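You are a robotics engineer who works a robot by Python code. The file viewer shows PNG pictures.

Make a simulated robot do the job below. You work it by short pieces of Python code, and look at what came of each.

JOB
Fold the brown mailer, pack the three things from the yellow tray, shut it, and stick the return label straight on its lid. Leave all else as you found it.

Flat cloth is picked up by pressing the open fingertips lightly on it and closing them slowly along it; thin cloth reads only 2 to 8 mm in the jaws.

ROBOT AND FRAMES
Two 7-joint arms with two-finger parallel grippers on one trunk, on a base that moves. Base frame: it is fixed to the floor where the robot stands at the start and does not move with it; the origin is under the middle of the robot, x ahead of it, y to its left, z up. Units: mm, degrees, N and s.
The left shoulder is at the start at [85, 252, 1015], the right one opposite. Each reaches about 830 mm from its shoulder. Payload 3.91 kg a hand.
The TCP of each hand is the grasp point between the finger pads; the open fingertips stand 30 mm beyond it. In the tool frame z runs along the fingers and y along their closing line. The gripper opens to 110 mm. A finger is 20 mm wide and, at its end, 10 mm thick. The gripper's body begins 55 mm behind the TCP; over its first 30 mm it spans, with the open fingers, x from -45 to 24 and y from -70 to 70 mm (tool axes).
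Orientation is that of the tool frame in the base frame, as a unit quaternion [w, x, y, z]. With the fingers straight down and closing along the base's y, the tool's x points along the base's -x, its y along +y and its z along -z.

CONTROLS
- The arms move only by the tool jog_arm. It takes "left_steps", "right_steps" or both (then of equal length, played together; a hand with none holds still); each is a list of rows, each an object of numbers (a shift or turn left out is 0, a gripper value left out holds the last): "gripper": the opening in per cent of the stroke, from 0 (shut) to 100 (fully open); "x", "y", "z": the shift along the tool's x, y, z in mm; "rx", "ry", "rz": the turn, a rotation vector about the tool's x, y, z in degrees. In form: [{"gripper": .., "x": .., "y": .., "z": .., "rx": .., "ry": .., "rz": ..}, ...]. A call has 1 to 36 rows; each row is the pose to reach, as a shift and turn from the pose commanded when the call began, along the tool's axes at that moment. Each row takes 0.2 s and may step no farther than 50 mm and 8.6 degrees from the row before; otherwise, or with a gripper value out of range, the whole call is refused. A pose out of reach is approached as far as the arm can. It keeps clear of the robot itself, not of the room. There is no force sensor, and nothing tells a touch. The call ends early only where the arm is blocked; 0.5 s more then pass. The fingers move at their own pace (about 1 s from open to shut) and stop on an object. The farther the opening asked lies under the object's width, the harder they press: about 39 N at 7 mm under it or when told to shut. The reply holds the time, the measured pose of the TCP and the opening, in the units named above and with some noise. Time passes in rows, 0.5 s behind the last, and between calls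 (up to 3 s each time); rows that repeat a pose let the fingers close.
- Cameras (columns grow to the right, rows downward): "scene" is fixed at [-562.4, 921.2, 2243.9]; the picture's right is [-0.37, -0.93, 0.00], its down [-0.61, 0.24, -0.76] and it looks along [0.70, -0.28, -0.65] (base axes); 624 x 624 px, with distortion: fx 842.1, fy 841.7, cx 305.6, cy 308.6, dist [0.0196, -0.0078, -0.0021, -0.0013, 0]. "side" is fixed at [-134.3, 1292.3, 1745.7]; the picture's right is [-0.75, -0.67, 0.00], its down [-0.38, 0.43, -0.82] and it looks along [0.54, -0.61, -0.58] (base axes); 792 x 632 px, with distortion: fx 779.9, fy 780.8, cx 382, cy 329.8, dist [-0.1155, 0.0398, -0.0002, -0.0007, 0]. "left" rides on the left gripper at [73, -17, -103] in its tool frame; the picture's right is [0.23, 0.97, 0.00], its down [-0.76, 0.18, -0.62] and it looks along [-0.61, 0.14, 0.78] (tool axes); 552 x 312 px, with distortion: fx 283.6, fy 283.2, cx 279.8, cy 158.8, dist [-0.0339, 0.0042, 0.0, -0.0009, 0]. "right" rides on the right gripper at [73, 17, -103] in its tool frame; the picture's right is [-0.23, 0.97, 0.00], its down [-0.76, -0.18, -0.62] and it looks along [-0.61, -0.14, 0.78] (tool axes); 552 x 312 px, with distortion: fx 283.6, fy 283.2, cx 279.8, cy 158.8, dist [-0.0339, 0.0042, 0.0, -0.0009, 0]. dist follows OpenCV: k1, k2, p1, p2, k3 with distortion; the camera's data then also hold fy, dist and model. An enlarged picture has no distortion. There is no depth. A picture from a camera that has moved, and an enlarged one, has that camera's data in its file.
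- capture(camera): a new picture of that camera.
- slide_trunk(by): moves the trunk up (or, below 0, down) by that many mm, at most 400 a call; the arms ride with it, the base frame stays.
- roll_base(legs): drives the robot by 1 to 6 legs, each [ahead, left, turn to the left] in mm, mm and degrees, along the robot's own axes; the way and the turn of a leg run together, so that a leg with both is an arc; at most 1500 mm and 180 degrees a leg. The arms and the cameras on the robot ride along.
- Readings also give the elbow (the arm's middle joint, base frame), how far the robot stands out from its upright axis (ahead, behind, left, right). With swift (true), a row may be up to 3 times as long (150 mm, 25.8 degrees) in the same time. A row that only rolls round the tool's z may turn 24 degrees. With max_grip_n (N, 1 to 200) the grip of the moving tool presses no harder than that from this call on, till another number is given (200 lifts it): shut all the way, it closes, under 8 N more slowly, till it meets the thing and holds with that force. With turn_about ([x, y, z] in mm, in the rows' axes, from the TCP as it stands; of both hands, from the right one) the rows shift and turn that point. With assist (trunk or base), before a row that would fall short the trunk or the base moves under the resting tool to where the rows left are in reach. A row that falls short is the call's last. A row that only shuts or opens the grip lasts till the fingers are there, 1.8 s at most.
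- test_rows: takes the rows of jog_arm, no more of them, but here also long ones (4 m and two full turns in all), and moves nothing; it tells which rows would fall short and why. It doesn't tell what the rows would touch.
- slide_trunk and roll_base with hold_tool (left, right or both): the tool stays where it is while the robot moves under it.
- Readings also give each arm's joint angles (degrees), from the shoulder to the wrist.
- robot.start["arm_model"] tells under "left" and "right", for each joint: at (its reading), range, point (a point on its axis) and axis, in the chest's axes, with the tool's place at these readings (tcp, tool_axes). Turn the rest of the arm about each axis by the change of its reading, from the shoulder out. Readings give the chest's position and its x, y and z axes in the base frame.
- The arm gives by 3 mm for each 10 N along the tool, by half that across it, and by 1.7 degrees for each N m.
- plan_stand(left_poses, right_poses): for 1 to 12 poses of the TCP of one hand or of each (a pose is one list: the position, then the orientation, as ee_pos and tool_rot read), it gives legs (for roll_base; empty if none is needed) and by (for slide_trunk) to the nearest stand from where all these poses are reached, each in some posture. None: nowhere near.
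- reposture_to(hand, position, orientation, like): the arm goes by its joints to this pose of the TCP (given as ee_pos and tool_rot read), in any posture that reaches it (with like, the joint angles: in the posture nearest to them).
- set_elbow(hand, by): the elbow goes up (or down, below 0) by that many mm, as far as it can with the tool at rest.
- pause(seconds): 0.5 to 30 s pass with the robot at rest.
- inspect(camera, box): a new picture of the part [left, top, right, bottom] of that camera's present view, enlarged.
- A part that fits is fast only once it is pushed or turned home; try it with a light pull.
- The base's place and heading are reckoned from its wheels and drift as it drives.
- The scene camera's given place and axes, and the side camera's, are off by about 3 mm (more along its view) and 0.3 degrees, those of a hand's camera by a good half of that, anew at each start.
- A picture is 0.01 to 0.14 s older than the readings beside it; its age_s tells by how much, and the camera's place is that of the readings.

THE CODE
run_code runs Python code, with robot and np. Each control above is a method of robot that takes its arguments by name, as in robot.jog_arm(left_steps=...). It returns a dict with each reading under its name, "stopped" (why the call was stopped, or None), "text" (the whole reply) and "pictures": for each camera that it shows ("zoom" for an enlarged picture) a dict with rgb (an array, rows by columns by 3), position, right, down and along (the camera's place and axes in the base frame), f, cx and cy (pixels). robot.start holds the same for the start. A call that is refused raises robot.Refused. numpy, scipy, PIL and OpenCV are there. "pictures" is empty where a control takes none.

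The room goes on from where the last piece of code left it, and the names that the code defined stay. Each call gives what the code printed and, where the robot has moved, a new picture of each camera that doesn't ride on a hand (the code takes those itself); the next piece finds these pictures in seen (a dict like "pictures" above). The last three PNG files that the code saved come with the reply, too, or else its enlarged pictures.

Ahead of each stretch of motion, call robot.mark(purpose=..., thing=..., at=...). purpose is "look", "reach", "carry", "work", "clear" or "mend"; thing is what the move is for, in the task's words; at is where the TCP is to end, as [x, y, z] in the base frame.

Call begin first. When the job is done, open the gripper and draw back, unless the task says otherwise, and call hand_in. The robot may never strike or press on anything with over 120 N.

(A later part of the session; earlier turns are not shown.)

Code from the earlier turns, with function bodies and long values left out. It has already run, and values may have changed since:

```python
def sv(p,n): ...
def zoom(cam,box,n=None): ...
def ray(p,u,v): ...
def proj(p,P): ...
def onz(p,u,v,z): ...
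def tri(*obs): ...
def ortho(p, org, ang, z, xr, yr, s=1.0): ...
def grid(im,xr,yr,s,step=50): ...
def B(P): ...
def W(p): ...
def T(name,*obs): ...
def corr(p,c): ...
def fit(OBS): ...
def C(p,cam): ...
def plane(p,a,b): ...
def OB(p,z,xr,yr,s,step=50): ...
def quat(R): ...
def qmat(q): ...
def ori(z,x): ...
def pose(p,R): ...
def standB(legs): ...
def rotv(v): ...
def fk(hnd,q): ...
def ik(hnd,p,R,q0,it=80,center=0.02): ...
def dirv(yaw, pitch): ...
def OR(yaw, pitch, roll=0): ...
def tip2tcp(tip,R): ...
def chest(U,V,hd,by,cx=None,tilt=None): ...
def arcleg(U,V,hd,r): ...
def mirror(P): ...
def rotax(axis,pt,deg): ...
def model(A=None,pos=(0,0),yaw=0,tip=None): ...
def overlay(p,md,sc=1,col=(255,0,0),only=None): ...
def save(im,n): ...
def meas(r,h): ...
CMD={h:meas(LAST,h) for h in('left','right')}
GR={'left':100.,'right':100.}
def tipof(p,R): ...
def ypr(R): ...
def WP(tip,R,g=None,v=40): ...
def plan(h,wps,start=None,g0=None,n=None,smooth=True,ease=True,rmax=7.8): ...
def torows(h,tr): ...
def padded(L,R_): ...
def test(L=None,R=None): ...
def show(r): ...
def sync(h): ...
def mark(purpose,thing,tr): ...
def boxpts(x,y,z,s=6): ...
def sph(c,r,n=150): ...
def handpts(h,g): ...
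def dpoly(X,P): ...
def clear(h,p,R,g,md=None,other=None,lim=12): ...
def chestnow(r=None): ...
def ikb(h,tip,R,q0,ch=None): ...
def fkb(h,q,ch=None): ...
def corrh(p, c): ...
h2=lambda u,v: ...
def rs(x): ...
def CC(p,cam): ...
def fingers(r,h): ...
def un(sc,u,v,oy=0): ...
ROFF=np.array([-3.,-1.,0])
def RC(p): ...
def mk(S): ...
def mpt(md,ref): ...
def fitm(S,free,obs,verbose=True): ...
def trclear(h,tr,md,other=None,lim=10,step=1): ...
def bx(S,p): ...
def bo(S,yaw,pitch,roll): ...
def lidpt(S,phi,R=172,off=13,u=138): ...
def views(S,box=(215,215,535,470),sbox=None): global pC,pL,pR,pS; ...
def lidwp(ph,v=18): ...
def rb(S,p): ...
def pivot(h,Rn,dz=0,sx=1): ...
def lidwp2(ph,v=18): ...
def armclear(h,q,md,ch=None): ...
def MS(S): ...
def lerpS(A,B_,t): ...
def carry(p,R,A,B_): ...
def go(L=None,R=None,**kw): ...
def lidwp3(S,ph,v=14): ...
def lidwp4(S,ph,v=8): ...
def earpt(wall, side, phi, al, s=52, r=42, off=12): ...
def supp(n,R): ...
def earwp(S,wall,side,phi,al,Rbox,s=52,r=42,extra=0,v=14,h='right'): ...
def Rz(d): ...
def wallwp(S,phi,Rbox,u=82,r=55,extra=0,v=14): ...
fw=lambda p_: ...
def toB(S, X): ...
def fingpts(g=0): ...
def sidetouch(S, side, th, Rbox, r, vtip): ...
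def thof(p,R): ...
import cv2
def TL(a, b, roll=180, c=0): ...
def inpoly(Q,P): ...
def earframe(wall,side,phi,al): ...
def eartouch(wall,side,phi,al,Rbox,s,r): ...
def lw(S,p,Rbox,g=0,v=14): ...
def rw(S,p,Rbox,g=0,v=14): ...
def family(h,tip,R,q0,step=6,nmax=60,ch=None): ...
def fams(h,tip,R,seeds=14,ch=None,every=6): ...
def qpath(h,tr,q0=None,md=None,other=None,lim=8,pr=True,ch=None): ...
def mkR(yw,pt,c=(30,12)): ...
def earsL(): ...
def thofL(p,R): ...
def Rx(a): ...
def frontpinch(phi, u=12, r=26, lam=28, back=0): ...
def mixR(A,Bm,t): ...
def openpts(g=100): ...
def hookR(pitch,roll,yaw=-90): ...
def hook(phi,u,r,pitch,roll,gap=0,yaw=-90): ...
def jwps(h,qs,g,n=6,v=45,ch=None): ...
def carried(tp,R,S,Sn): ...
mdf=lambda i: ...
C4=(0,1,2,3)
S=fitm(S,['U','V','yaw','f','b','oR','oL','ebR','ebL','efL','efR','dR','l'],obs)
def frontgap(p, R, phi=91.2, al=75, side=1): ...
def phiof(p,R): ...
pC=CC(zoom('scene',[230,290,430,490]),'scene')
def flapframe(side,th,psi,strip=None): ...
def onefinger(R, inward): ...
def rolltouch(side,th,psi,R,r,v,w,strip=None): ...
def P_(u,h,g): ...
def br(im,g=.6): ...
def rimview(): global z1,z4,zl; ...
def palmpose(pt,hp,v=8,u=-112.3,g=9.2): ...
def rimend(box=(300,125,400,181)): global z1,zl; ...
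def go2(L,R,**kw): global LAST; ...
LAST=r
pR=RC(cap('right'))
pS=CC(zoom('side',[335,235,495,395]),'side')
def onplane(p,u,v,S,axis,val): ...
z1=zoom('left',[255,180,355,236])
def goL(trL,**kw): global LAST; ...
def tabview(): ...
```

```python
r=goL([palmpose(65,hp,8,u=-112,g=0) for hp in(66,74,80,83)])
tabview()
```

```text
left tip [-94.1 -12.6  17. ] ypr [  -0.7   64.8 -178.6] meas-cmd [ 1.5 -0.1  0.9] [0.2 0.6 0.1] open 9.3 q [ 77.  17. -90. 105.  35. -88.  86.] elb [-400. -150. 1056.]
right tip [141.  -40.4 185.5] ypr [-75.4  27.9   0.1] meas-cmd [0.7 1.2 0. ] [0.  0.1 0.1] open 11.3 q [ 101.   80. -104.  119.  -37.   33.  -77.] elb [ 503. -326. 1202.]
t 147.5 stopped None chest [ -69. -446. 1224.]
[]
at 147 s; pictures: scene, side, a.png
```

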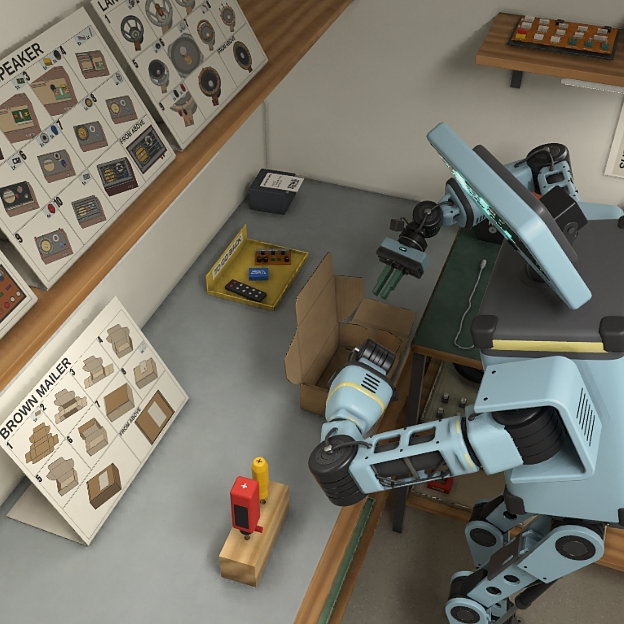

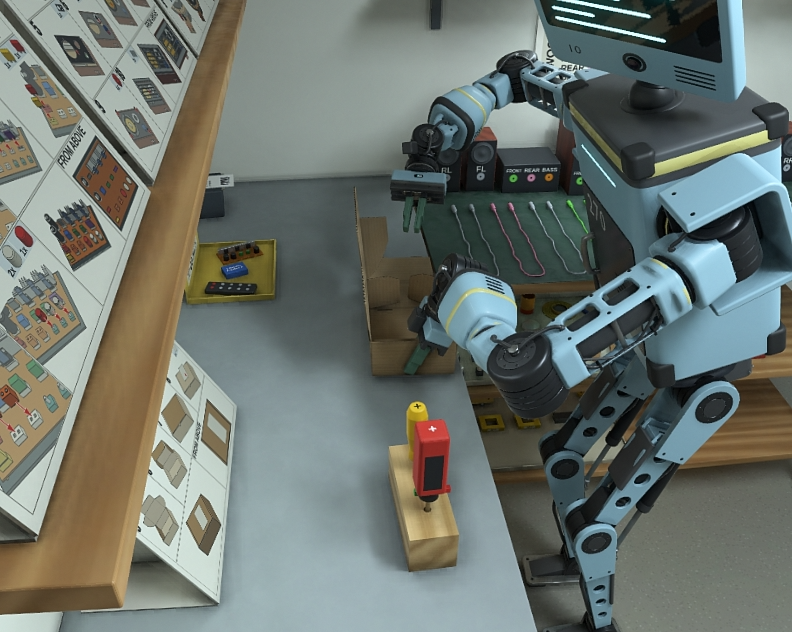

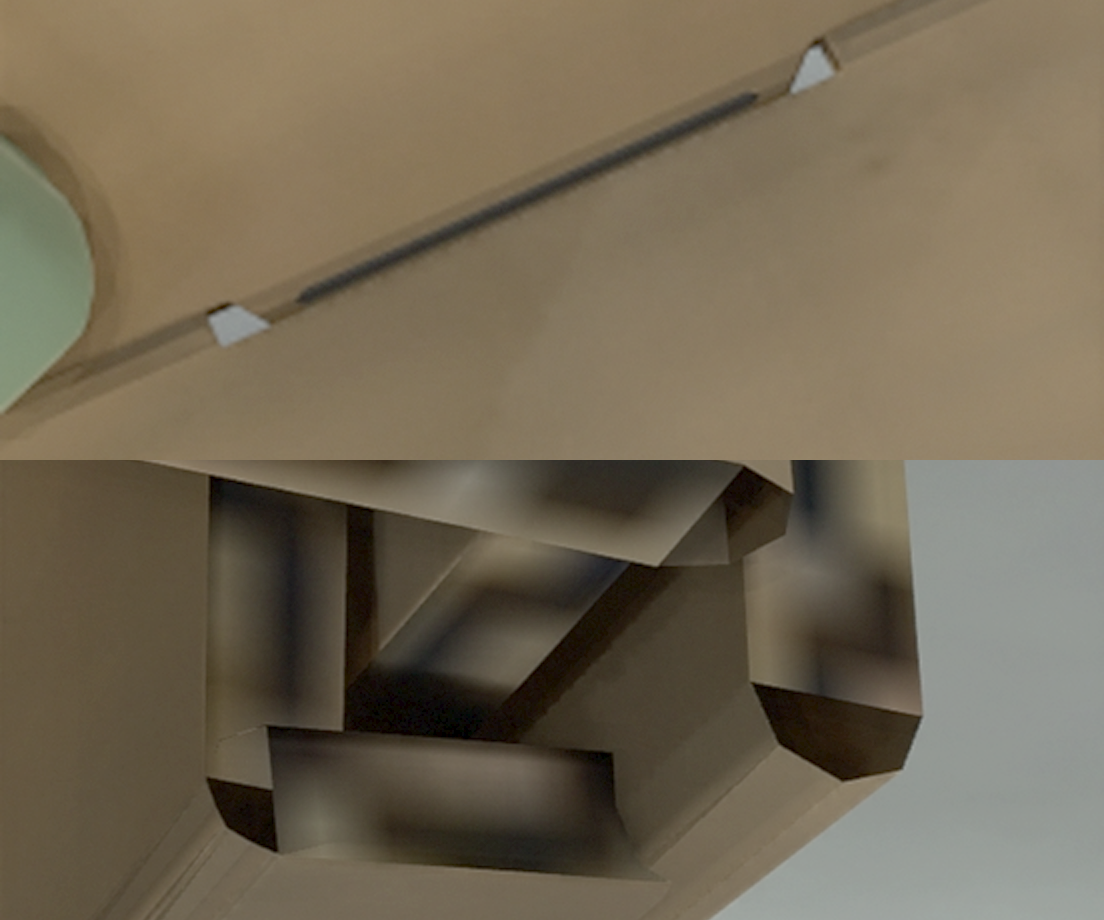

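```python
S.update(U=17.2,V=-22,yaw=-0.7,b=87,f=86,l=-3,oR=19,efR=68,ebR=70,iL=180,oL=90)
def lidframe(S,lam):
    b=np.radians(S['b']); O=np.array([0,77+77.5*np.cos(b),1.5+77.5*np.sin(b)]); l=np.radians(lam)
    return O,np.array([0,np.sin(l),np.cos(l)]),np.array([0,-np.cos(l),np.sin(l)])
def lidtouch(S,lam,R,u,t,gap=0):
    O,d,n=lidframe(S,lam); X=fingpts()@R.T; m=np.abs(X[:,0]+u)<105
    return O+t*d+np.array([u,0,0])+(1.5+gap-(X[m]@n).min())*n
LP=[(6,-52,26,40,132,14),(20,-48,29,40,132,0),(40,-44,37,40,131,0),(62,-40,47,40,130,0),(85,-37,56,40,128,0),(107,-35,62,40,126,0)]
wr=[rw(S,(75,15,203),OR(-62,27,0),0,35)]
for lam,yw,pt,u_,t_,gp in LP:
    Rq=OR(yw,pt,0); p=lidtouch(S,lam,Rq,u_,t_,gp); print(lam,p.round()); wr.append(rw(S,p,Rq,0,24))
trR=plan('right',wr); print(len(trR))
def lamof(p,R):
    O,_,_=lidframe(S,0); X=toB(S,fingpts()@R.T+tipof(p,R)-ROFF)-O; X=X[np.abs(X[:,0])<105]
    return np.degrees(np.arctan2(X[:,1],X[:,2])).max()+.7 if len(X) else 0
trL=[palmpose(65,80,8,u=-112,g=0),palmpose(65,76.5,8,u=-112,g=0)]
qR=qpath('right',trR,md=lambda i:mk({**S,'l':min(-3,3-lamof(*trR[i][:2]))}),other=(*CMD['left'],0),lim=12); r=test(trL,trR)
```

```text
6 [ 40.  71. 213.]
20 [ 40. 119. 205.]
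40 [ 40. 160. 184.]
62 [ 40. 193. 146.]
85 [ 40. 208.  96.]
107 [ 40. 204.  50.]
16
0 [125. -33. 191.] [ 103.   79. -105.  121.  -42.   26.  -69.]  [ 501. -319. 1204.] {} {}
1 [ 97. -16. 201.] [ 112.   74. -115.  126.  -60.   14.  -45.]  [ 493. -296. 1216.] {} {}
2 [ 79.   2. 206.] [ 138.   61. -147.  127.  -75.   -5.  -19.]  [ 461. -249. 1290.] {} {}
3 [ 64.  22. 210.] [ 139.   54. -147.  126.  -49.  -12.  -38.] ERR [ 438. -225. 1307.] {} {}
4 [ 55.  43. 213.] [ 138.   50. -147.  124.  -41.  -16.  -43.] ERR [ 421. -208. 1315.] {} {}
5 [ 55.  65. 211.] [ 138.   47. -147.  120.  -37.  -16.  -42.]  [ 407. -196. 1322.] {'fing-l': 0, 'fing-t': 7, 'body-dR': 9} {}
6 [ 56.  89. 207.] [ 137.   43. -147.  116.  -35.  -15.  -40.]  [ 393. -184. 1326.] {'fing-l': 0, 'fing-t': 7, 'body-dR': 6} {}
7 [ 56. 111. 200.] [ 137.   39. -147.  112.  -29.  -13.  -41.] ERR [ 372. -171. 1334.] {'fing-l': 0, 'fing-t': 6, 'body-dR': 8} {}
8 [ 56. 132. 187.] [ 137.   34. -147.  107.  -21.  -10.  -44.] ERR [ 348. -157. 1340.] {'fing-l': 0, 'fing-t': 7} {}
9 [ 56. 150. 172.] [ 136.   29. -147.  101.  -11.   -7.  -48.] ERR [ 321. -144. 1345.] {'fing-l': 0, 'fing-t': 8} {}
10 [ 56. 165. 153.] [ 136.   23. -147.   96.   -3.   -3.  -51.] ERR [ 290. -132. 1348.] {'fing-l': 1, 'fing-t': 9} {}
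11 [ 57. 175. 133.] [ 135.   18. -147.   91.   -0.    0.  -48.] ERR [ 261. -122. 1348.] {'fing-l': 0, 'fing-t': 11} {}
12 [ 57. 183. 109.] [ 133.   13. -147.   87.   -3.    4.  -41.] ERR [ 235. -115. 1343.] {'fing-l': 0, 'fing-t': 12} {}
13 [ 57. 185.  86.] [ 131.   10. -147.   84.  -10.    6.  -31.] ERR [ 218. -108. 1333.] {'fing-l': 1} {}
14 [ 57. 183.  62.] [ 128.    9. -147.   80.  -22.    9.  -18.] ERR [ 209. -102. 1315.] {'fing-l': 0} {}
15 [ 57. 181.  50.] [ 124.   10. -147.   77.  -40.   12.   -2.] ERR [ 215.  -97. 1296.] {'fing-l': 0} {}
every row is in reach
at 147 s; pictures: scene, side
```

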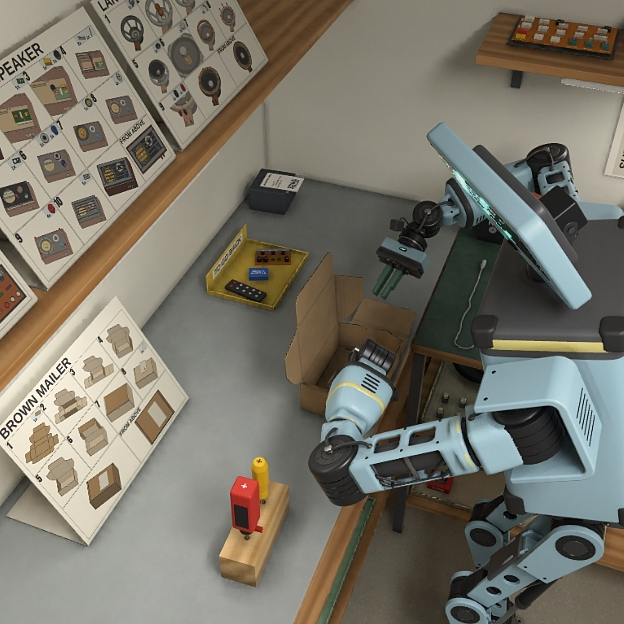

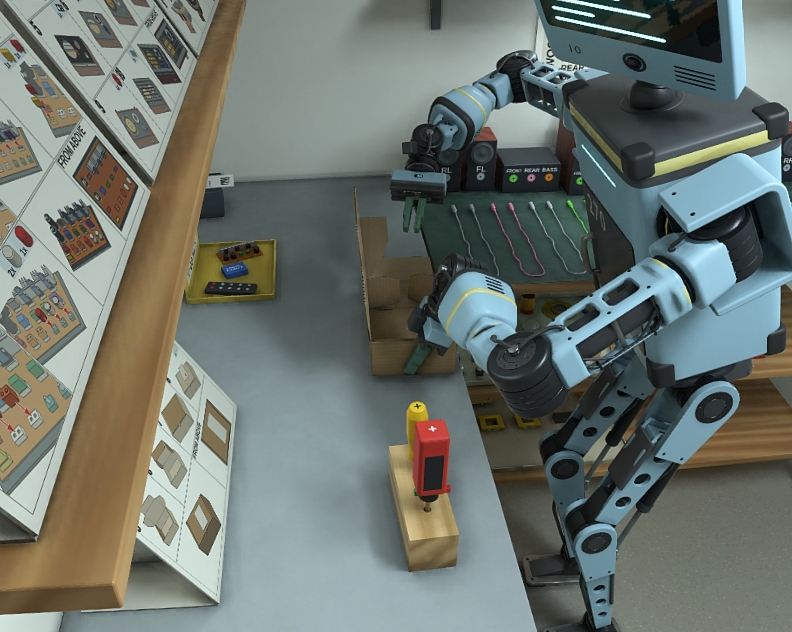

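```python
p,R=CMD['right']; F=family('right',tipof(p,R),R,LAST['right_joint angles'])
for q,e in F[::3]: print(q.round(),e.round())
q0=min(F,key=lambda x:abs(x[1][2]-1080))[0]
qR=qpath('right',trR,q0=q0)
```

```text
[ 135.   75. -144.  119.  -17.   28.  -94.] [ 496. -309. 1248.]
[ 126.   77. -133.  119.  -25.   30.  -87.] [ 500. -316. 1231.]
[ 116.   79. -121.  119.  -31.   31.  -82.] [ 502. -321. 1218.]
[ 105.   80. -108.  119.  -35.   32.  -78.] [ 503. -325. 1206.]
[ 93.  80. -95. 119. -39.  34. -75.] [ 503. -329. 1195.]
[ 81.  80. -83. 119. -43.  35. -72.] [ 503. -333. 1185.]
[ 70.  80. -70. 119. -46.  37. -69.] [ 503. -336. 1174.]
[ 58.  79. -57. 119. -50.  39. -66.] [ 502. -340. 1162.]
[ 47.  77. -44. 119. -54.  41. -63.] [ 500. -344. 1145.]
[ 37.  73. -31. 119. -59.  45. -60.] [ 495. -349. 1123.]
[ 29.  68. -20. 119. -65.  51. -55.] [ 485. -355. 1092.]
[ 25.  59. -10. 119. -72.  59. -51.] [ 465. -360. 1051.]
[ 23.  50.  -2. 119. -79.  69. -48.] [ 434. -361. 1007.]
[ 23.  39.   5. 119. -85.  81. -47.] [ 393. -356.  967.]
[ 25.  29.  11. 119. -91.  92. -46.] [ 345. -345.  936.]
[ 28.  18.  17. 119. -97. 104. -47.] [ 292. -328.  917.]
[  32.    8.   24.  119. -104.  115.  -49.] [ 239. -307.  909.]
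0 [125. -33. 191.] [ 30.  64. -19. 121. -73.  49. -46.]  [ 477. -351. 1077.]  
1 [ 97. -16. 201.] [ 35.  62. -25. 126. -89.  43. -28.]  [ 469. -334. 1069.]  
2 [ 79.   2. 206.] [  39.   58.  -28.  127. -102.   44.  -15.]  [ 454. -316. 1055.]  
3 [ 64.  22. 210.] [  43.   53.  -30.  126. -111.   46.   -7.]  [ 436. -297. 1039.]  
4 [ 55.  43. 213.] [  45.   49.  -31.  124. -117.   48.   -2.]  [ 420. -282. 1028.]  
5 [ 55.  65. 211.] [  48.   46.  -32.  120. -120.   50.   -0.]  [ 408. -267. 1025.]  
6 [ 56.  89. 207.] [  51.   44.  -34.  116. -121.   52.    0.]  [ 396. -252. 1024.]  
7 [ 56. 111. 200.] [  55.   41.  -36.  112. -123.   56.    1.]  [ 382. -234. 1026.]  
8 [ 56. 132. 187.] [  58.   38.  -38.  107. -125.   60.    2.]  [ 368. -216. 1029.]  
9 [ 56. 150. 172.] [  61.   35.  -40.  101. -126.   63.    2.]  [ 353. -200. 1034.]  
10 [ 56. 165. 153.] [  64.   32.  -42.   95. -127.   66.    3.]  [ 337. -186. 1038.]  
11 [ 57. 175. 133.] [  66.   30.  -44.   90. -128.   68.    3.]  [ 323. -175. 1040.]  
12 [ 57. 183. 109.] [  67.   27.  -46.   85. -130.   69.    3.]  [ 309. -167. 1041.]  
13 [ 57. 185.  86.] [  68.   25.  -48.   81. -131.   71.    3.]  [ 298. -163. 1040.]  
14 [ 57. 183.  62.] [  68.   24.  -49.   77. -132.   71.    3.]  [ 289. -161. 1037.]  
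15 [ 57. 181.  50.] [  68.   23.  -50.   76. -132.   71.    4.]  [ 285. -161. 1035.]
at 147 s; pictures: none, as the robot has not moved
```

```python
mark('work','lid of the brown mailer (lean it back)',trR)
r=robot.set_elbow(hand='right',by=-130); LAST=r; show(r)
CMD['right']=meas(r,'right'); CMD['left']=meas(r,'left')
trR=plan('right',wr); r=test(trL,trR)
if 'every row' in r['text']:
    r=go(trL,trR,max_grip_n=200)
    S.update(l=-104)
    views(S,(235,225,495,433),(200,220,440,460))
```

```text
left tip [-95.3 -12.2  15.6] ypr [  -0.5   64.9 -178.7] meas-cmd [ 0.2  0.4 -0.5] [0.1 0.5 0. ] open 9.3 q [ 77.  17. -90. 105.  35. -88.  86.] elb [-397. -152. 1055.]
right tip [141.5 -41.6 184.4] ypr [-75.4  28.1   0.1] meas-cmd [ 0.4 -1.1 -1. ] [-0.1 -0.1  0. ] open 11.3 q [ 27.  64. -15. 119. -68.  54. -53.] elb [ 477. -358. 1074.]
t 150.5 stopped None chest [ -69. -446. 1224.]
every row is in reach
left tip [-92.6 -14.6  10.5] ypr [  0.7  65.2 179.7] meas-cmd [ 2.1 -1.9  0.9] [-0.2 -0.1  0.2] open 8.9 q [ 76.  17. -90. 104.  35. -87.  86.] elb [-398. -154. 1051.]
right tip [ 58.5 182.4  51.5] ypr [-33.7  62.   -0.5] meas-cmd [1.7 1.8 1.2] [ 0.1 -0.2 -0.1] open 0.0 q [  68.   22.  -49.   75. -132.   72.    3.] elb [ 284. -162. 1037.]
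t 154.0 stopped None chest [ -69. -446. 1224.]
at 154 s; pictures: scene, side, a.png, b.png, c.png
```

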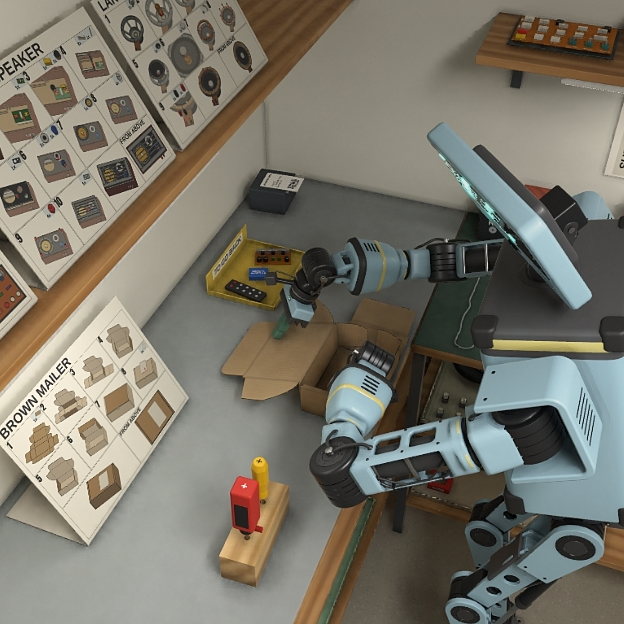

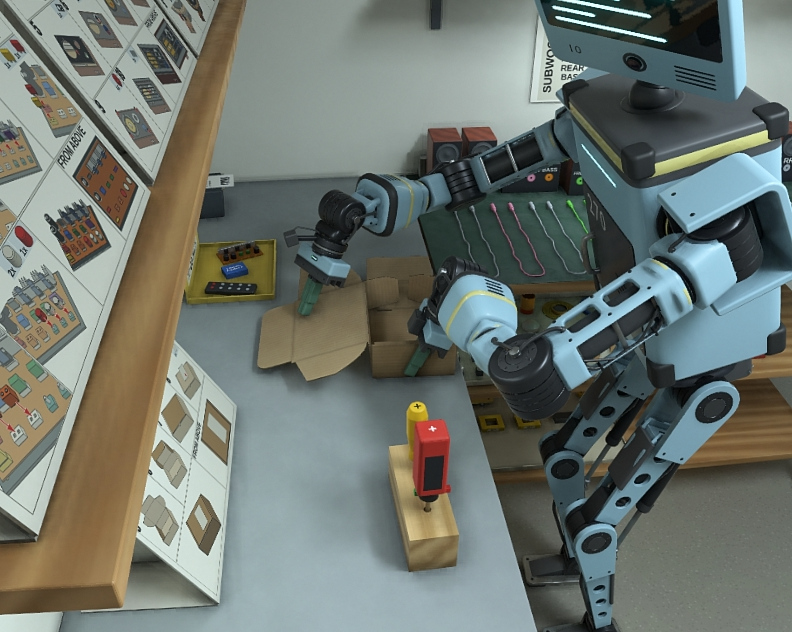

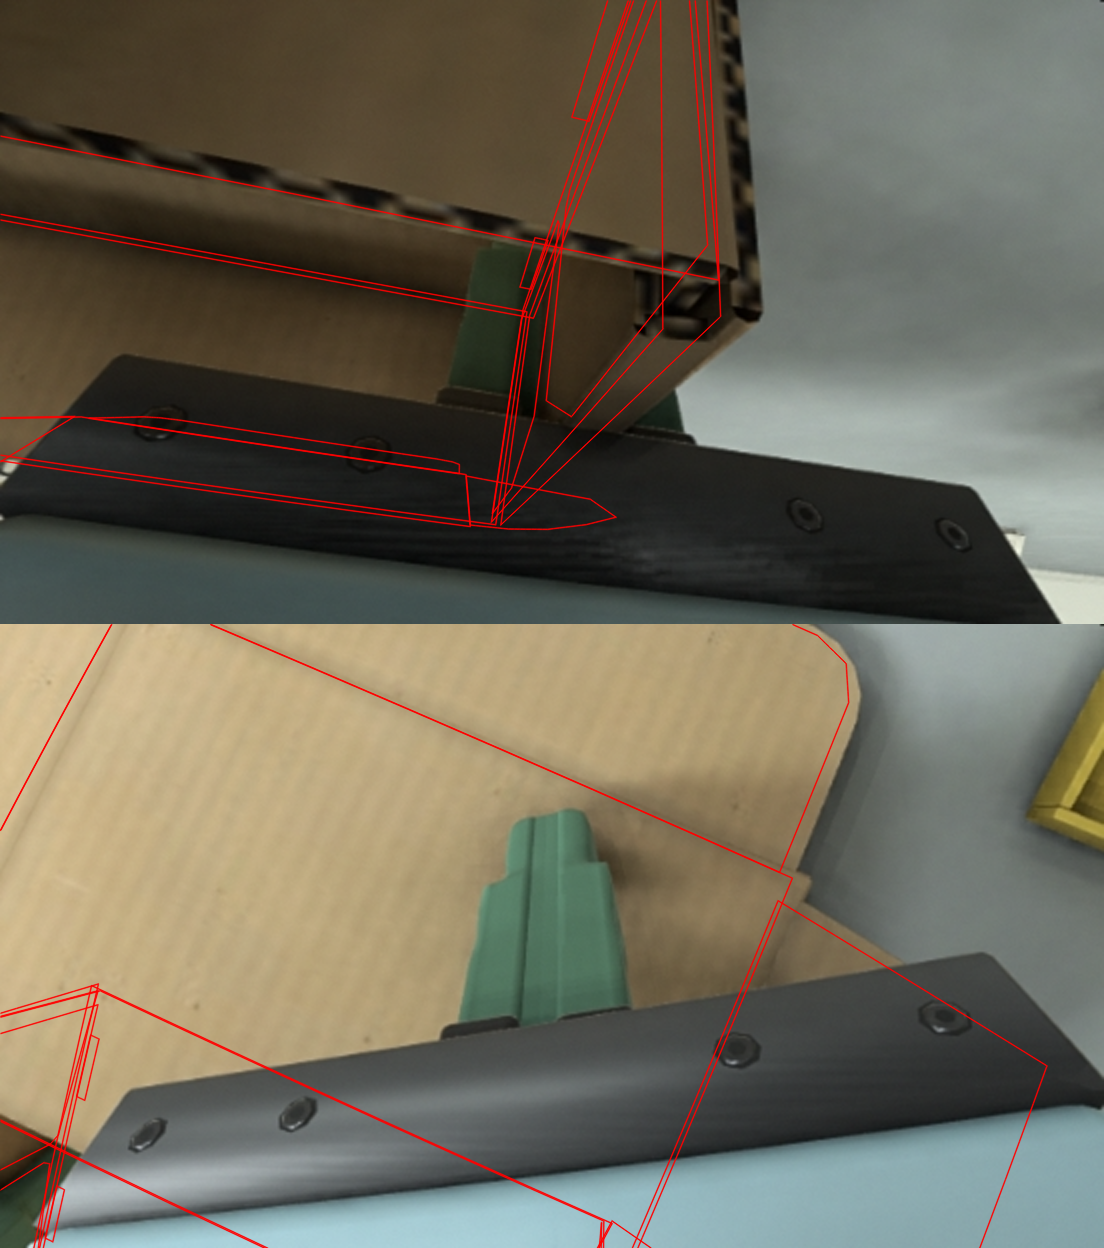

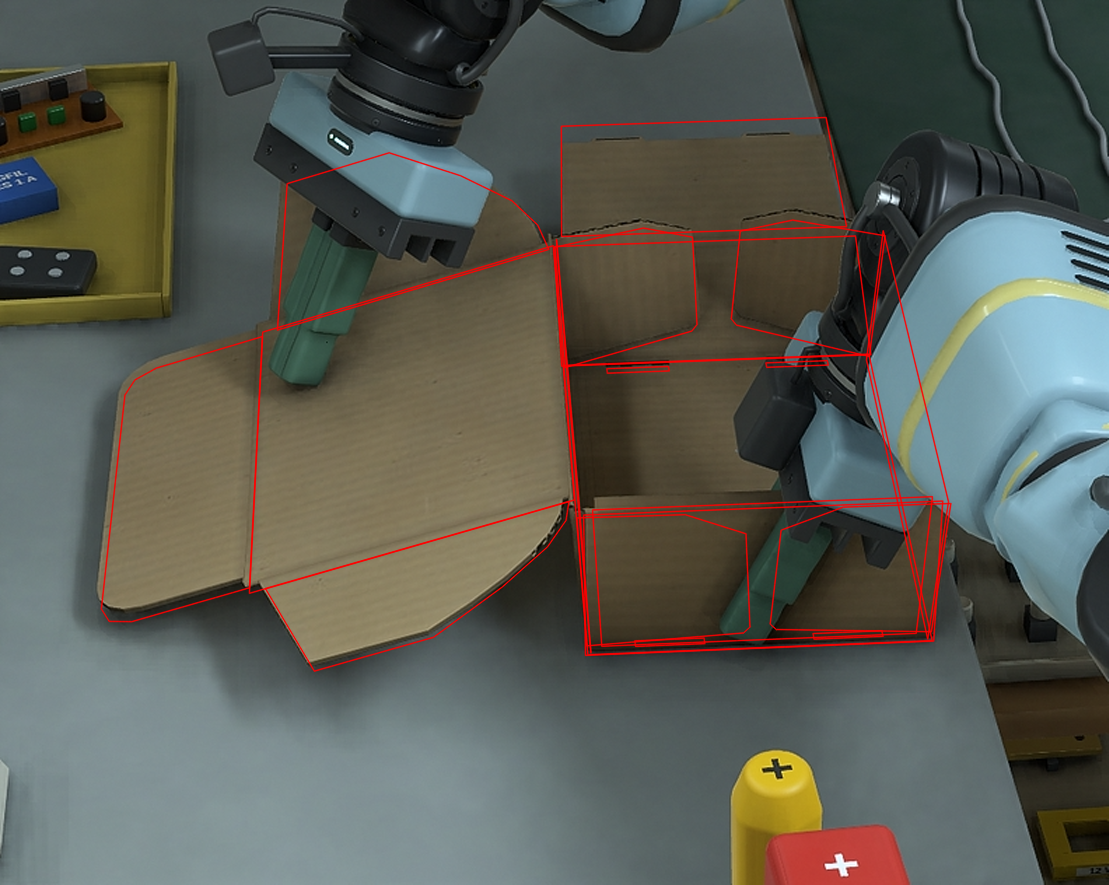

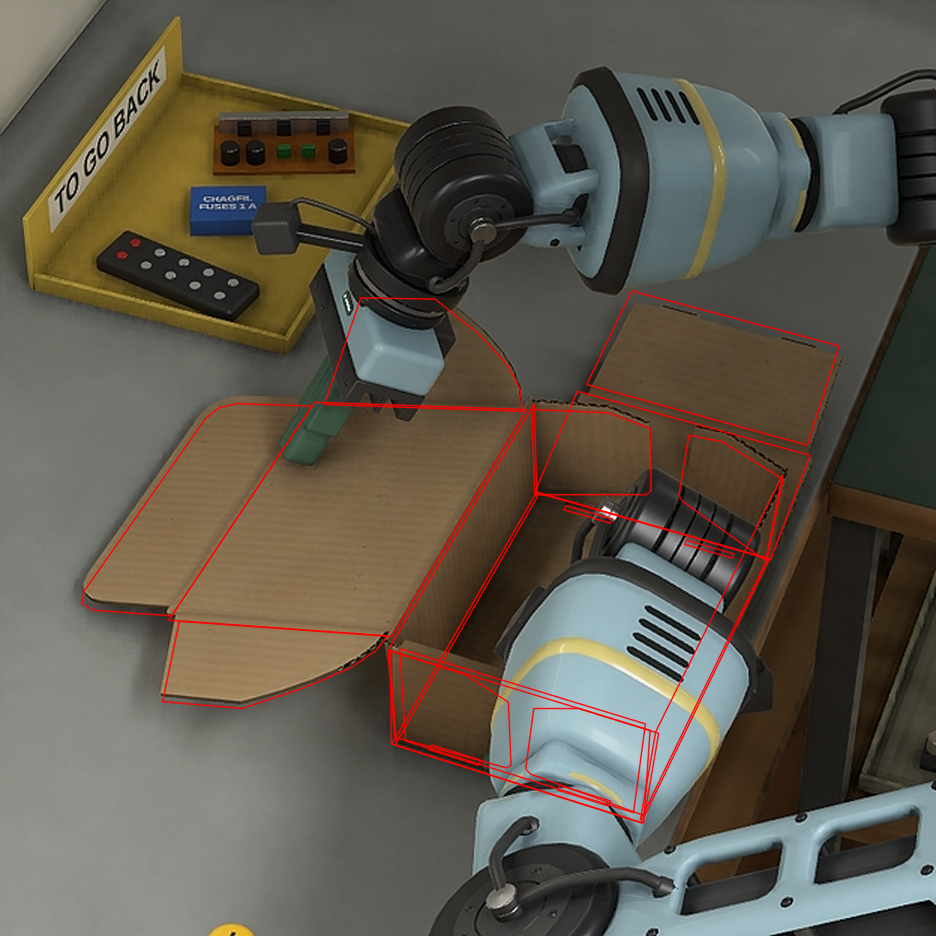

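```python
S.update(U=19.8,V=-21.5,yaw=-0.2,oR=13,l=-50,f=85,b=86)
wr=[]
for lam,yw,pt,u_,t_,gp in [(85,-42,58,40,122,0),(60,-52,54,45,112,0)]:
    Rq=OR(yw,pt,0); wr.append(rw(S,lidtouch(S,lam,Rq,u_,t_,gp),Rq,0,28))
Re=OR(-90,55,0); GE=50
wr+=[rw(S,(62,95,160),OR(-66,52,0),10,40),rw(S,(120,15,135),OR(-84,53,0),40,42),rw(S,(158,0,88),Re,GE,36),rw(S,(152,0,54),Re,GE,26),rw(S,(120,0,50),Re,GE,20),rw(S,(76,0,50),Re,GE,20)]
trR=plan('right',wr); print(len(trR))
qR=qpath('right',trR,md=lambda i:mk({**S,'l':min(-50,4-lamof(*trR[i][:2])) if i<4 else -50}),other=(*CMD['left'],0),lim=12); r=test(None,trR)
```

```text
16
0 [ 57. 181.  65.] [  68.   24.  -49.   77. -131.   72.    1.]  [ 289. -161. 1038.] {'fing-l': 0} {}
1 [ 57. 181.  92.] [  69.   26.  -47.   80. -126.   72.   -4.]  [ 300. -160. 1045.] {'fing-l': 0} {}
2 [ 59. 173. 119.] [  69.   28.  -46.   83. -122.   73.   -9.]  [ 313. -162. 1052.] {'fing-l': 0} {}
3 [ 62. 154. 140.] [  68.   31.  -44.   88. -117.   74.  -12.]  [ 331. -171. 1053.] {'fing-l': 0} {}
4 [ 68. 120. 153.] [  66.   36.  -42.   95. -111.   76.  -17.]  [ 354. -186. 1053.] {} {}
5 [ 78.  77. 160.] [  63.   41.  -40.  103. -106.   77.  -21.]  [ 380. -209. 1052.] {} {}
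6 [ 96.  38. 156.] [ 59.  46. -38. 108. -99.  77. -28.]  [ 406. -234. 1055.] {} {}
7 [124.   3. 143.] [ 54.  52. -36. 111. -93.  77. -38.]  [ 431. -262. 1061.] {} {}
8 [150. -14. 125.] [ 51.  56. -35. 109. -89.  78. -47.]  [ 444. -280. 1066.] {} {}
9 [173. -23.  95.] [ 48.  57. -35. 107. -88.  77. -56.]  [ 451. -293. 1065.] {} {}
10 [173. -23.  65.] [ 46.  56. -36. 104. -89.  76. -59.]  [ 445. -295. 1055.] {'fing-efR': 11} {}
11 [164. -23.  52.] [ 45.  54. -37. 104. -91.  75. -59.]  [ 440. -293. 1047.] {'fing-ebR': 4, 'fing-efR': 3} {}
12 [142. -23.  50.] [ 46.  52. -39. 104. -94.  74. -56.]  [ 430. -286. 1040.] {'fing-ebR': 0, 'fing-efR': 0} {}
13 [122. -23.  50.] [ 47.  50. -40. 105. -96.  74. -53.]  [ 421. -278. 1033.] {'fing-ebR': 1, 'fing-efR': 0} {}
14 [103. -23.  50.] [ 48.  48. -42. 106. -98.  75. -51.]  [ 411. -271. 1027.] {'fing-ebR': 10, 'fing-efR': 11} {}
15 [ 93. -23.  50.] [ 49.  46. -42. 106. -99.  75. -49.]  [ 406. -267. 1024.] {} {}
every row is in reach
at 154 s; pictures: scene, side
```

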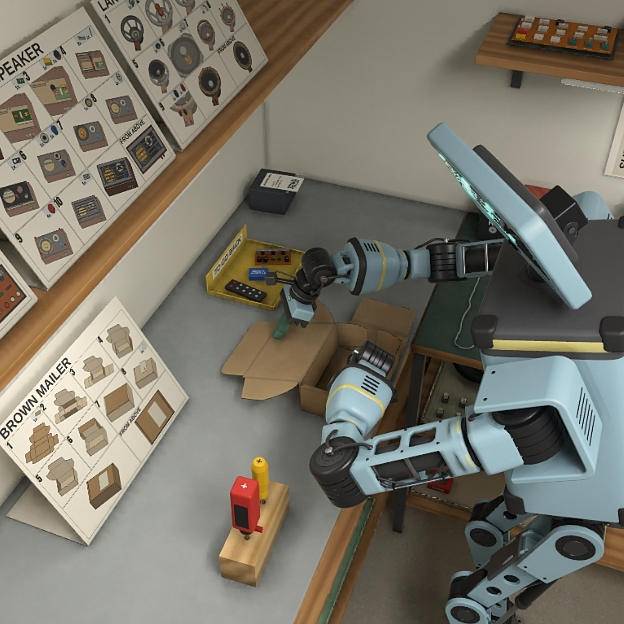

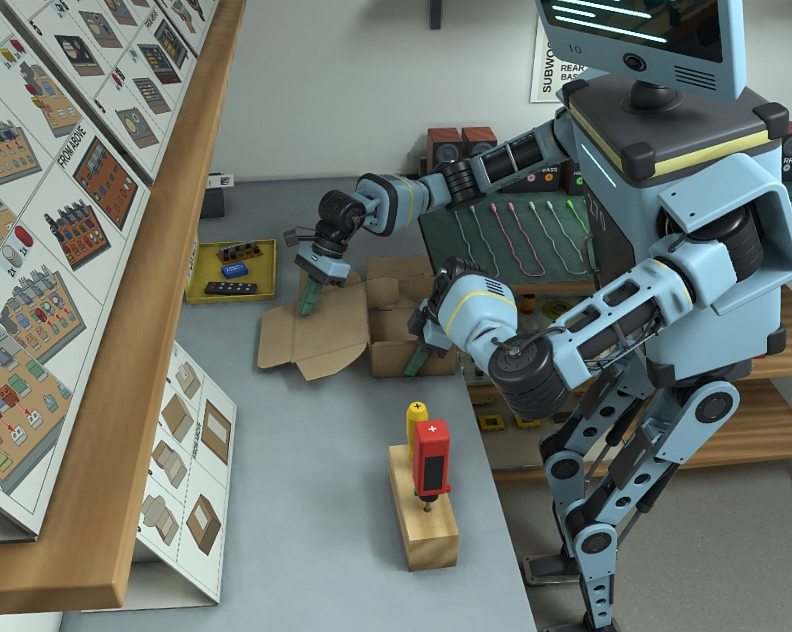

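```python
wr[-1]=rw(S,(72,0,49),Re,GE,20); trR=plan('right',wr)
mark('work','right ears of the brown mailer',trR)
r=go(None,trR)
views({**S,'efR':140,'ebR':140,'oR':38},(235,225,495,433),(200,220,440,460))
```

```text
left tip [-95.1 -14.6  11. ] ypr [  1.   65.3 179.5] meas-cmd [-0.5 -1.8  1.5] [-0.3 -0.2  0.1] open 8.9 q [ 76.  18. -90. 104.  35. -87.  86.] elb [-401. -154. 1053.]
right tip [ 89.  -21.1  48.8] ypr [-89.7  55.1   0. ] meas-cmd [ 0.1  1.6 -0.2] [-0.  -0.1 -0.1] open 54.9 q [ 49.  46. -42. 106. -99.  75. -49.] elb [ 403. -265. 1024.]
t 157.7 stopped None chest [ -69. -446. 1224.]
at 158 s; pictures: scene, side, a.png, b.png, c.png
```

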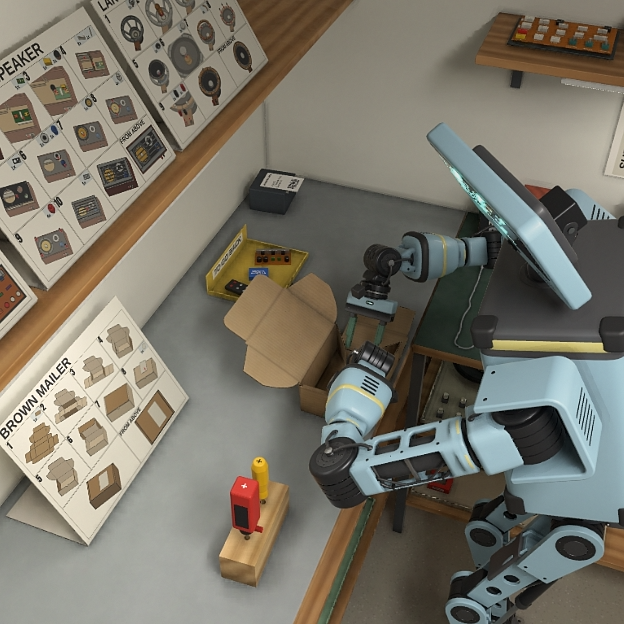

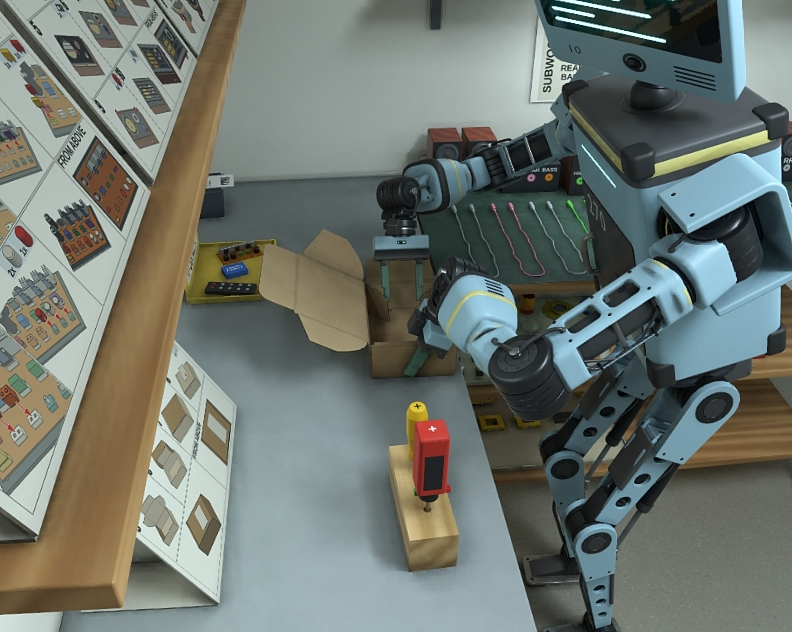

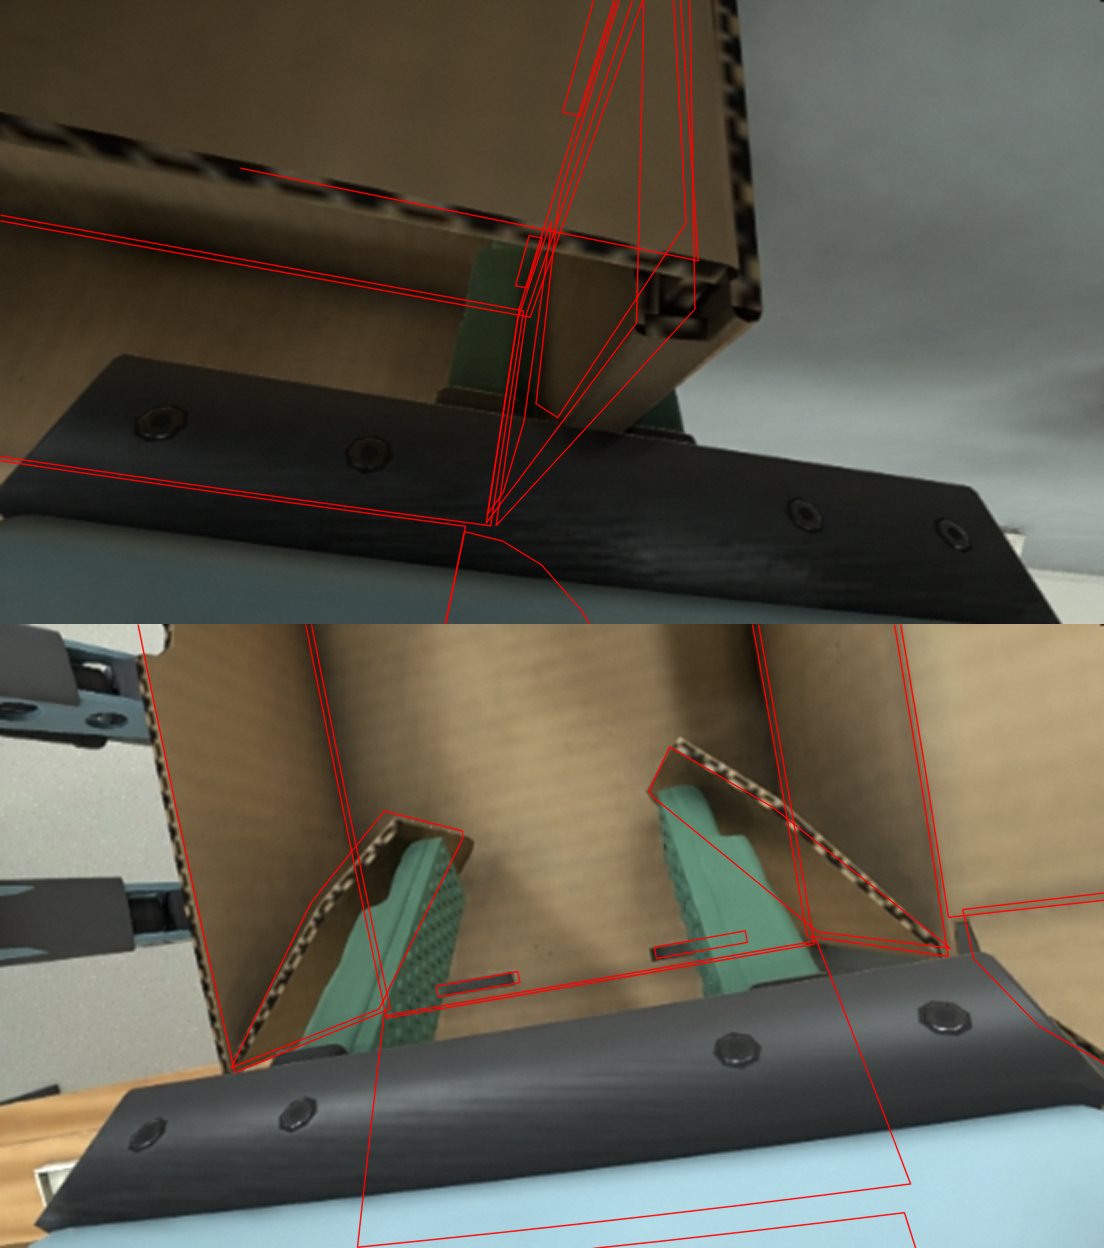

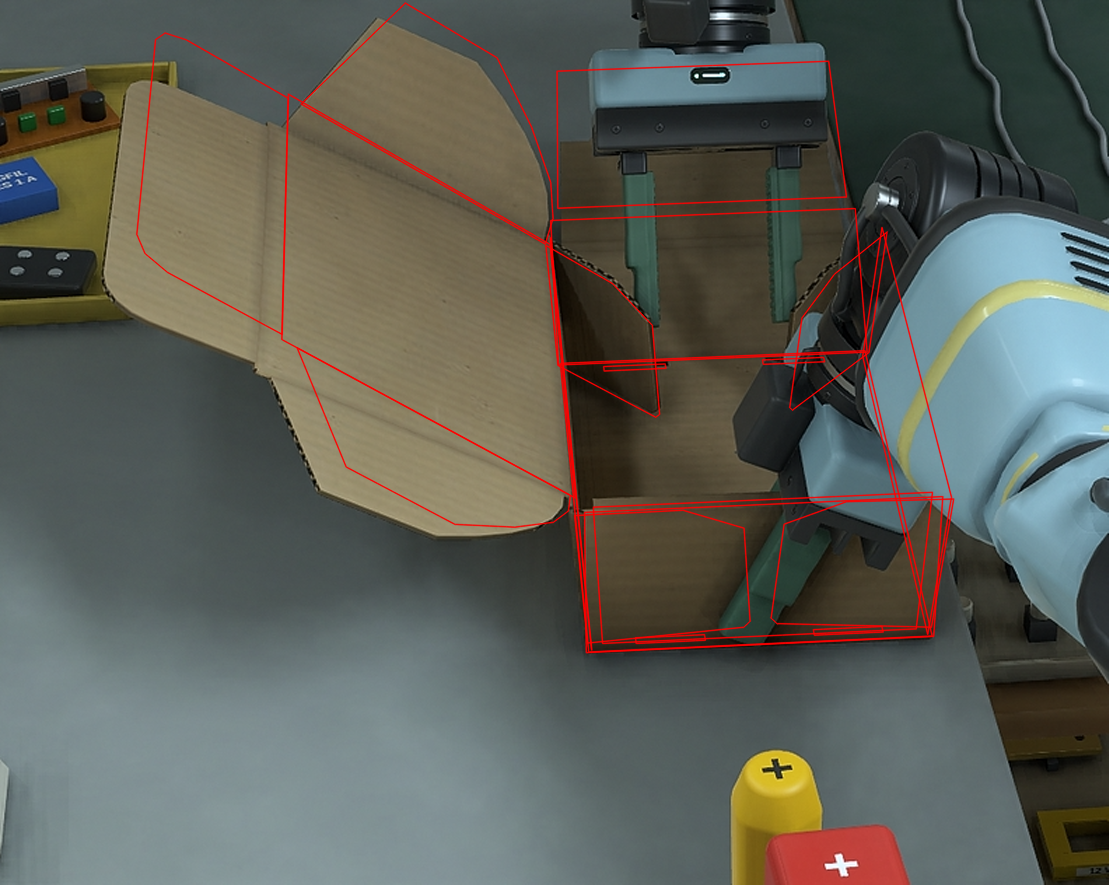

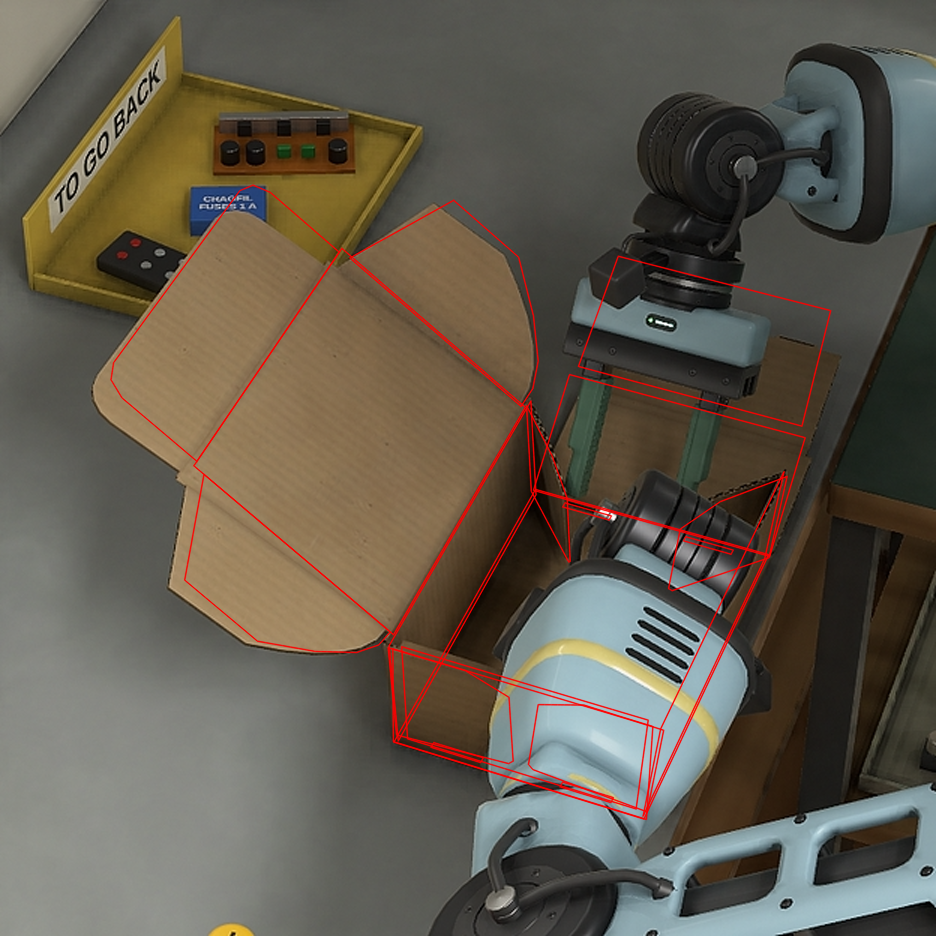

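```python
obs=[(pC,un(1.5,839,356),('iR',1)),(pS,un(1.4,560,142),('iR',2)),(pS,un(1.4,378,19),('dR',5)),(pC,un(1.5,436,205),('dR',5)),(pS,un(1.4,319,490),('dL',5)),(pC,un(1.5,168,587),('dL',5)),(pR,un(2,477,985,624),('sR-40',C4)),(pR,un(2,232,1073,624),('f',2)),(pR,un(2,945,953,624),('b',2)),(pS,un(1.4,586,655),('oL',3)),(pS,un(1.4,932,640),('oL',0))]
S=fitm(S,['U','V','yaw','f','b','oR','dR','l'],obs)
def flaptouch(side,th,psi,R,r,v,w,yin,gap=0,strip=None):
    O,d,n=flapframe(side,th,psi,strip); sg=np.sign(R[:,1]@yin); y=sg*R[:,1]
    A,Bq=openpts(0); Xi=(A if sg>0 else Bq)@R.T; Xo=(Bq if sg>0 else A)@R.T-w*y; X=np.vstack([Xi,Xo])
    rr=X@d+r; m=(rr>-84 if psi==0 else rr>0)&(rr<76)&(np.abs(X[:,1]+v)<72)
    if psi>85: m[len(Xi):]=False
    i=np.argmin(np.where(m,X@n,1e9)); pad=O+r*d+np.array([0,v,0])+(1.5+gap-X[i]@n)*n
    return pad-y*w/2,pad,(round(rr[i]),round(X[i,1]+v),'in' if i<len(Xi) else 'OUT')
YIN=np.array([-1,1,0.]); Rend=OR(0,80,180)
def Rmix(t,pt): return mixR(OR(-90,pt,0),Rend,t)
RP=[(12,0,OR(-90,38,0),64,0,3),(25,0,OR(-90,38,0),60,0,0),(40,0,OR(-90,40,0),58,0,0),(55,0,Rmix(.12,44),57,0,0),(70,0,Rmix(.27,48),57,0,0),(82,0,Rmix(.42,52),57,8,0),(90,0,Rmix(.53,55),56,16,0),(90.5,18,Rmix(.68,55),53,30,0),(90.5,40,Rmix(.82,55),52,44,0),(90.5,62,Rmix(.94,55),52,56,0),(90.5,82,Rend,52,62,0)]
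wroll=[]
for th,psi,Rq,r_,w,gp in RP:
    c,pad,ct=flaptouch(1,th,psi,Rq,r_,0,w,YIN,gp); print(th,psi,c.round(1),ct); wroll.append(rw(S,c,Rq,w/1.1,18 if psi==0 else 13))
```

```text
{'U': 19.2, 'V': -21.6, 'yaw': -0.7, 'tip': 0, 'b': 84.9, 'l': -55.6, 'dR': 49.9, 'dL': 0.3, 'ebR': 70, 'f': 85.5, 'efR': 68, 'oR': 13.9, 'ebL': 90, 'efL': 90, 'oL': 90, 'iL': 180} [0.3 0.3 0.2 1.1 0.9 0.6 1.7 1.5 1.  1.7 1. ]
12 0 [265.1   0.   12. ] (76, 0, 'in')
25 0 [252.7   0.   49. ] (75, -8, 'OUT')
40 0 [231.8   0.   84.3] (72, -8, 'OUT')
55 0 [207.1   0.  109.8] (59, 8, 'in')
70 0 [177.2   0.  129.3] (60, 5, 'in')
82 0 [152.2  -3.1 138.5] (61, 2, 'in')
90 0 [136.1  -5.3 140.2] (60, -1, 'in')
90.5 18 [122.3  -7.  137.5] (60, -4, 'in')
90.5 40 [107.5  -5.9 128.7] (61, -7, 'in')
90.5 62 [ 96.6  -2.5 113.1] (61, -9, 'in')
90.5 82 [90.9  0.  94. ] (61, -10, 'in')
at 158 s; pictures: none, as the robot has not moved
```

```python
for w in wroll: print(tipof(w[0],w[1]).round(),np.round(ypr(w[1])),w[2],w[3])
print(YIN, np.round(ypr(Rend)))
show(LAST)
views(S,(235,225,495,433),(200,220,440,460))
```

```text
[281. -26.  12.] [-89.  38.   0.] 0.0 18
[269. -26.  49.] [-89.  38.   0.] 0.0 18
[248. -25.  84.] [-89.  40.   0.] 0.0 18
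[223. -25. 110.] [-94.  49.  -7.] 0.0 18
[193. -25. 129.] [-98.  60. -17.] 0.0 18
[168. -28. 138.] [-100.   69.  -29.] 7.2727272727272725 18
[152. -30. 140.] [-97.  76. -41.] 14.545454545454545 18
[138. -31. 138.] [-85.  81. -66.] 27.27272727272727 13
[124. -30. 129.] [ -46.   84. -118.] 40.0 13
[113. -26. 113.] [  -9.   82. -165.] 50.90909090909091 13
[107. -24.  94.] [  1.  80. 180.] 56.36363636363636 13
[-1.  1.  0.] [  0.  80. 180.]
left tip [-95.1 -14.6  11. ] ypr [  1.   65.3 179.5] meas-cmd [-0.5 -1.8  1.5] [-0.3 -0.2  0.1] open 8.9 q [ 76.  18. -90. 104.  35. -87.  86.] elb [-401. -154. 1053.]
right tip [ 89.  -21.1  48.8] ypr [-89.7  55.1   0. ] meas-cmd [ 0.1  1.6 -0.2] [-0.  -0.1 -0.1] open 54.9 q [ 49.  46. -42. 106. -99.  75. -49.] elb [ 403. -265. 1024.]
t 157.7 stopped None chest [ -69. -446. 1224.]
at 158 s; pictures: a.png, b.png, c.png
```

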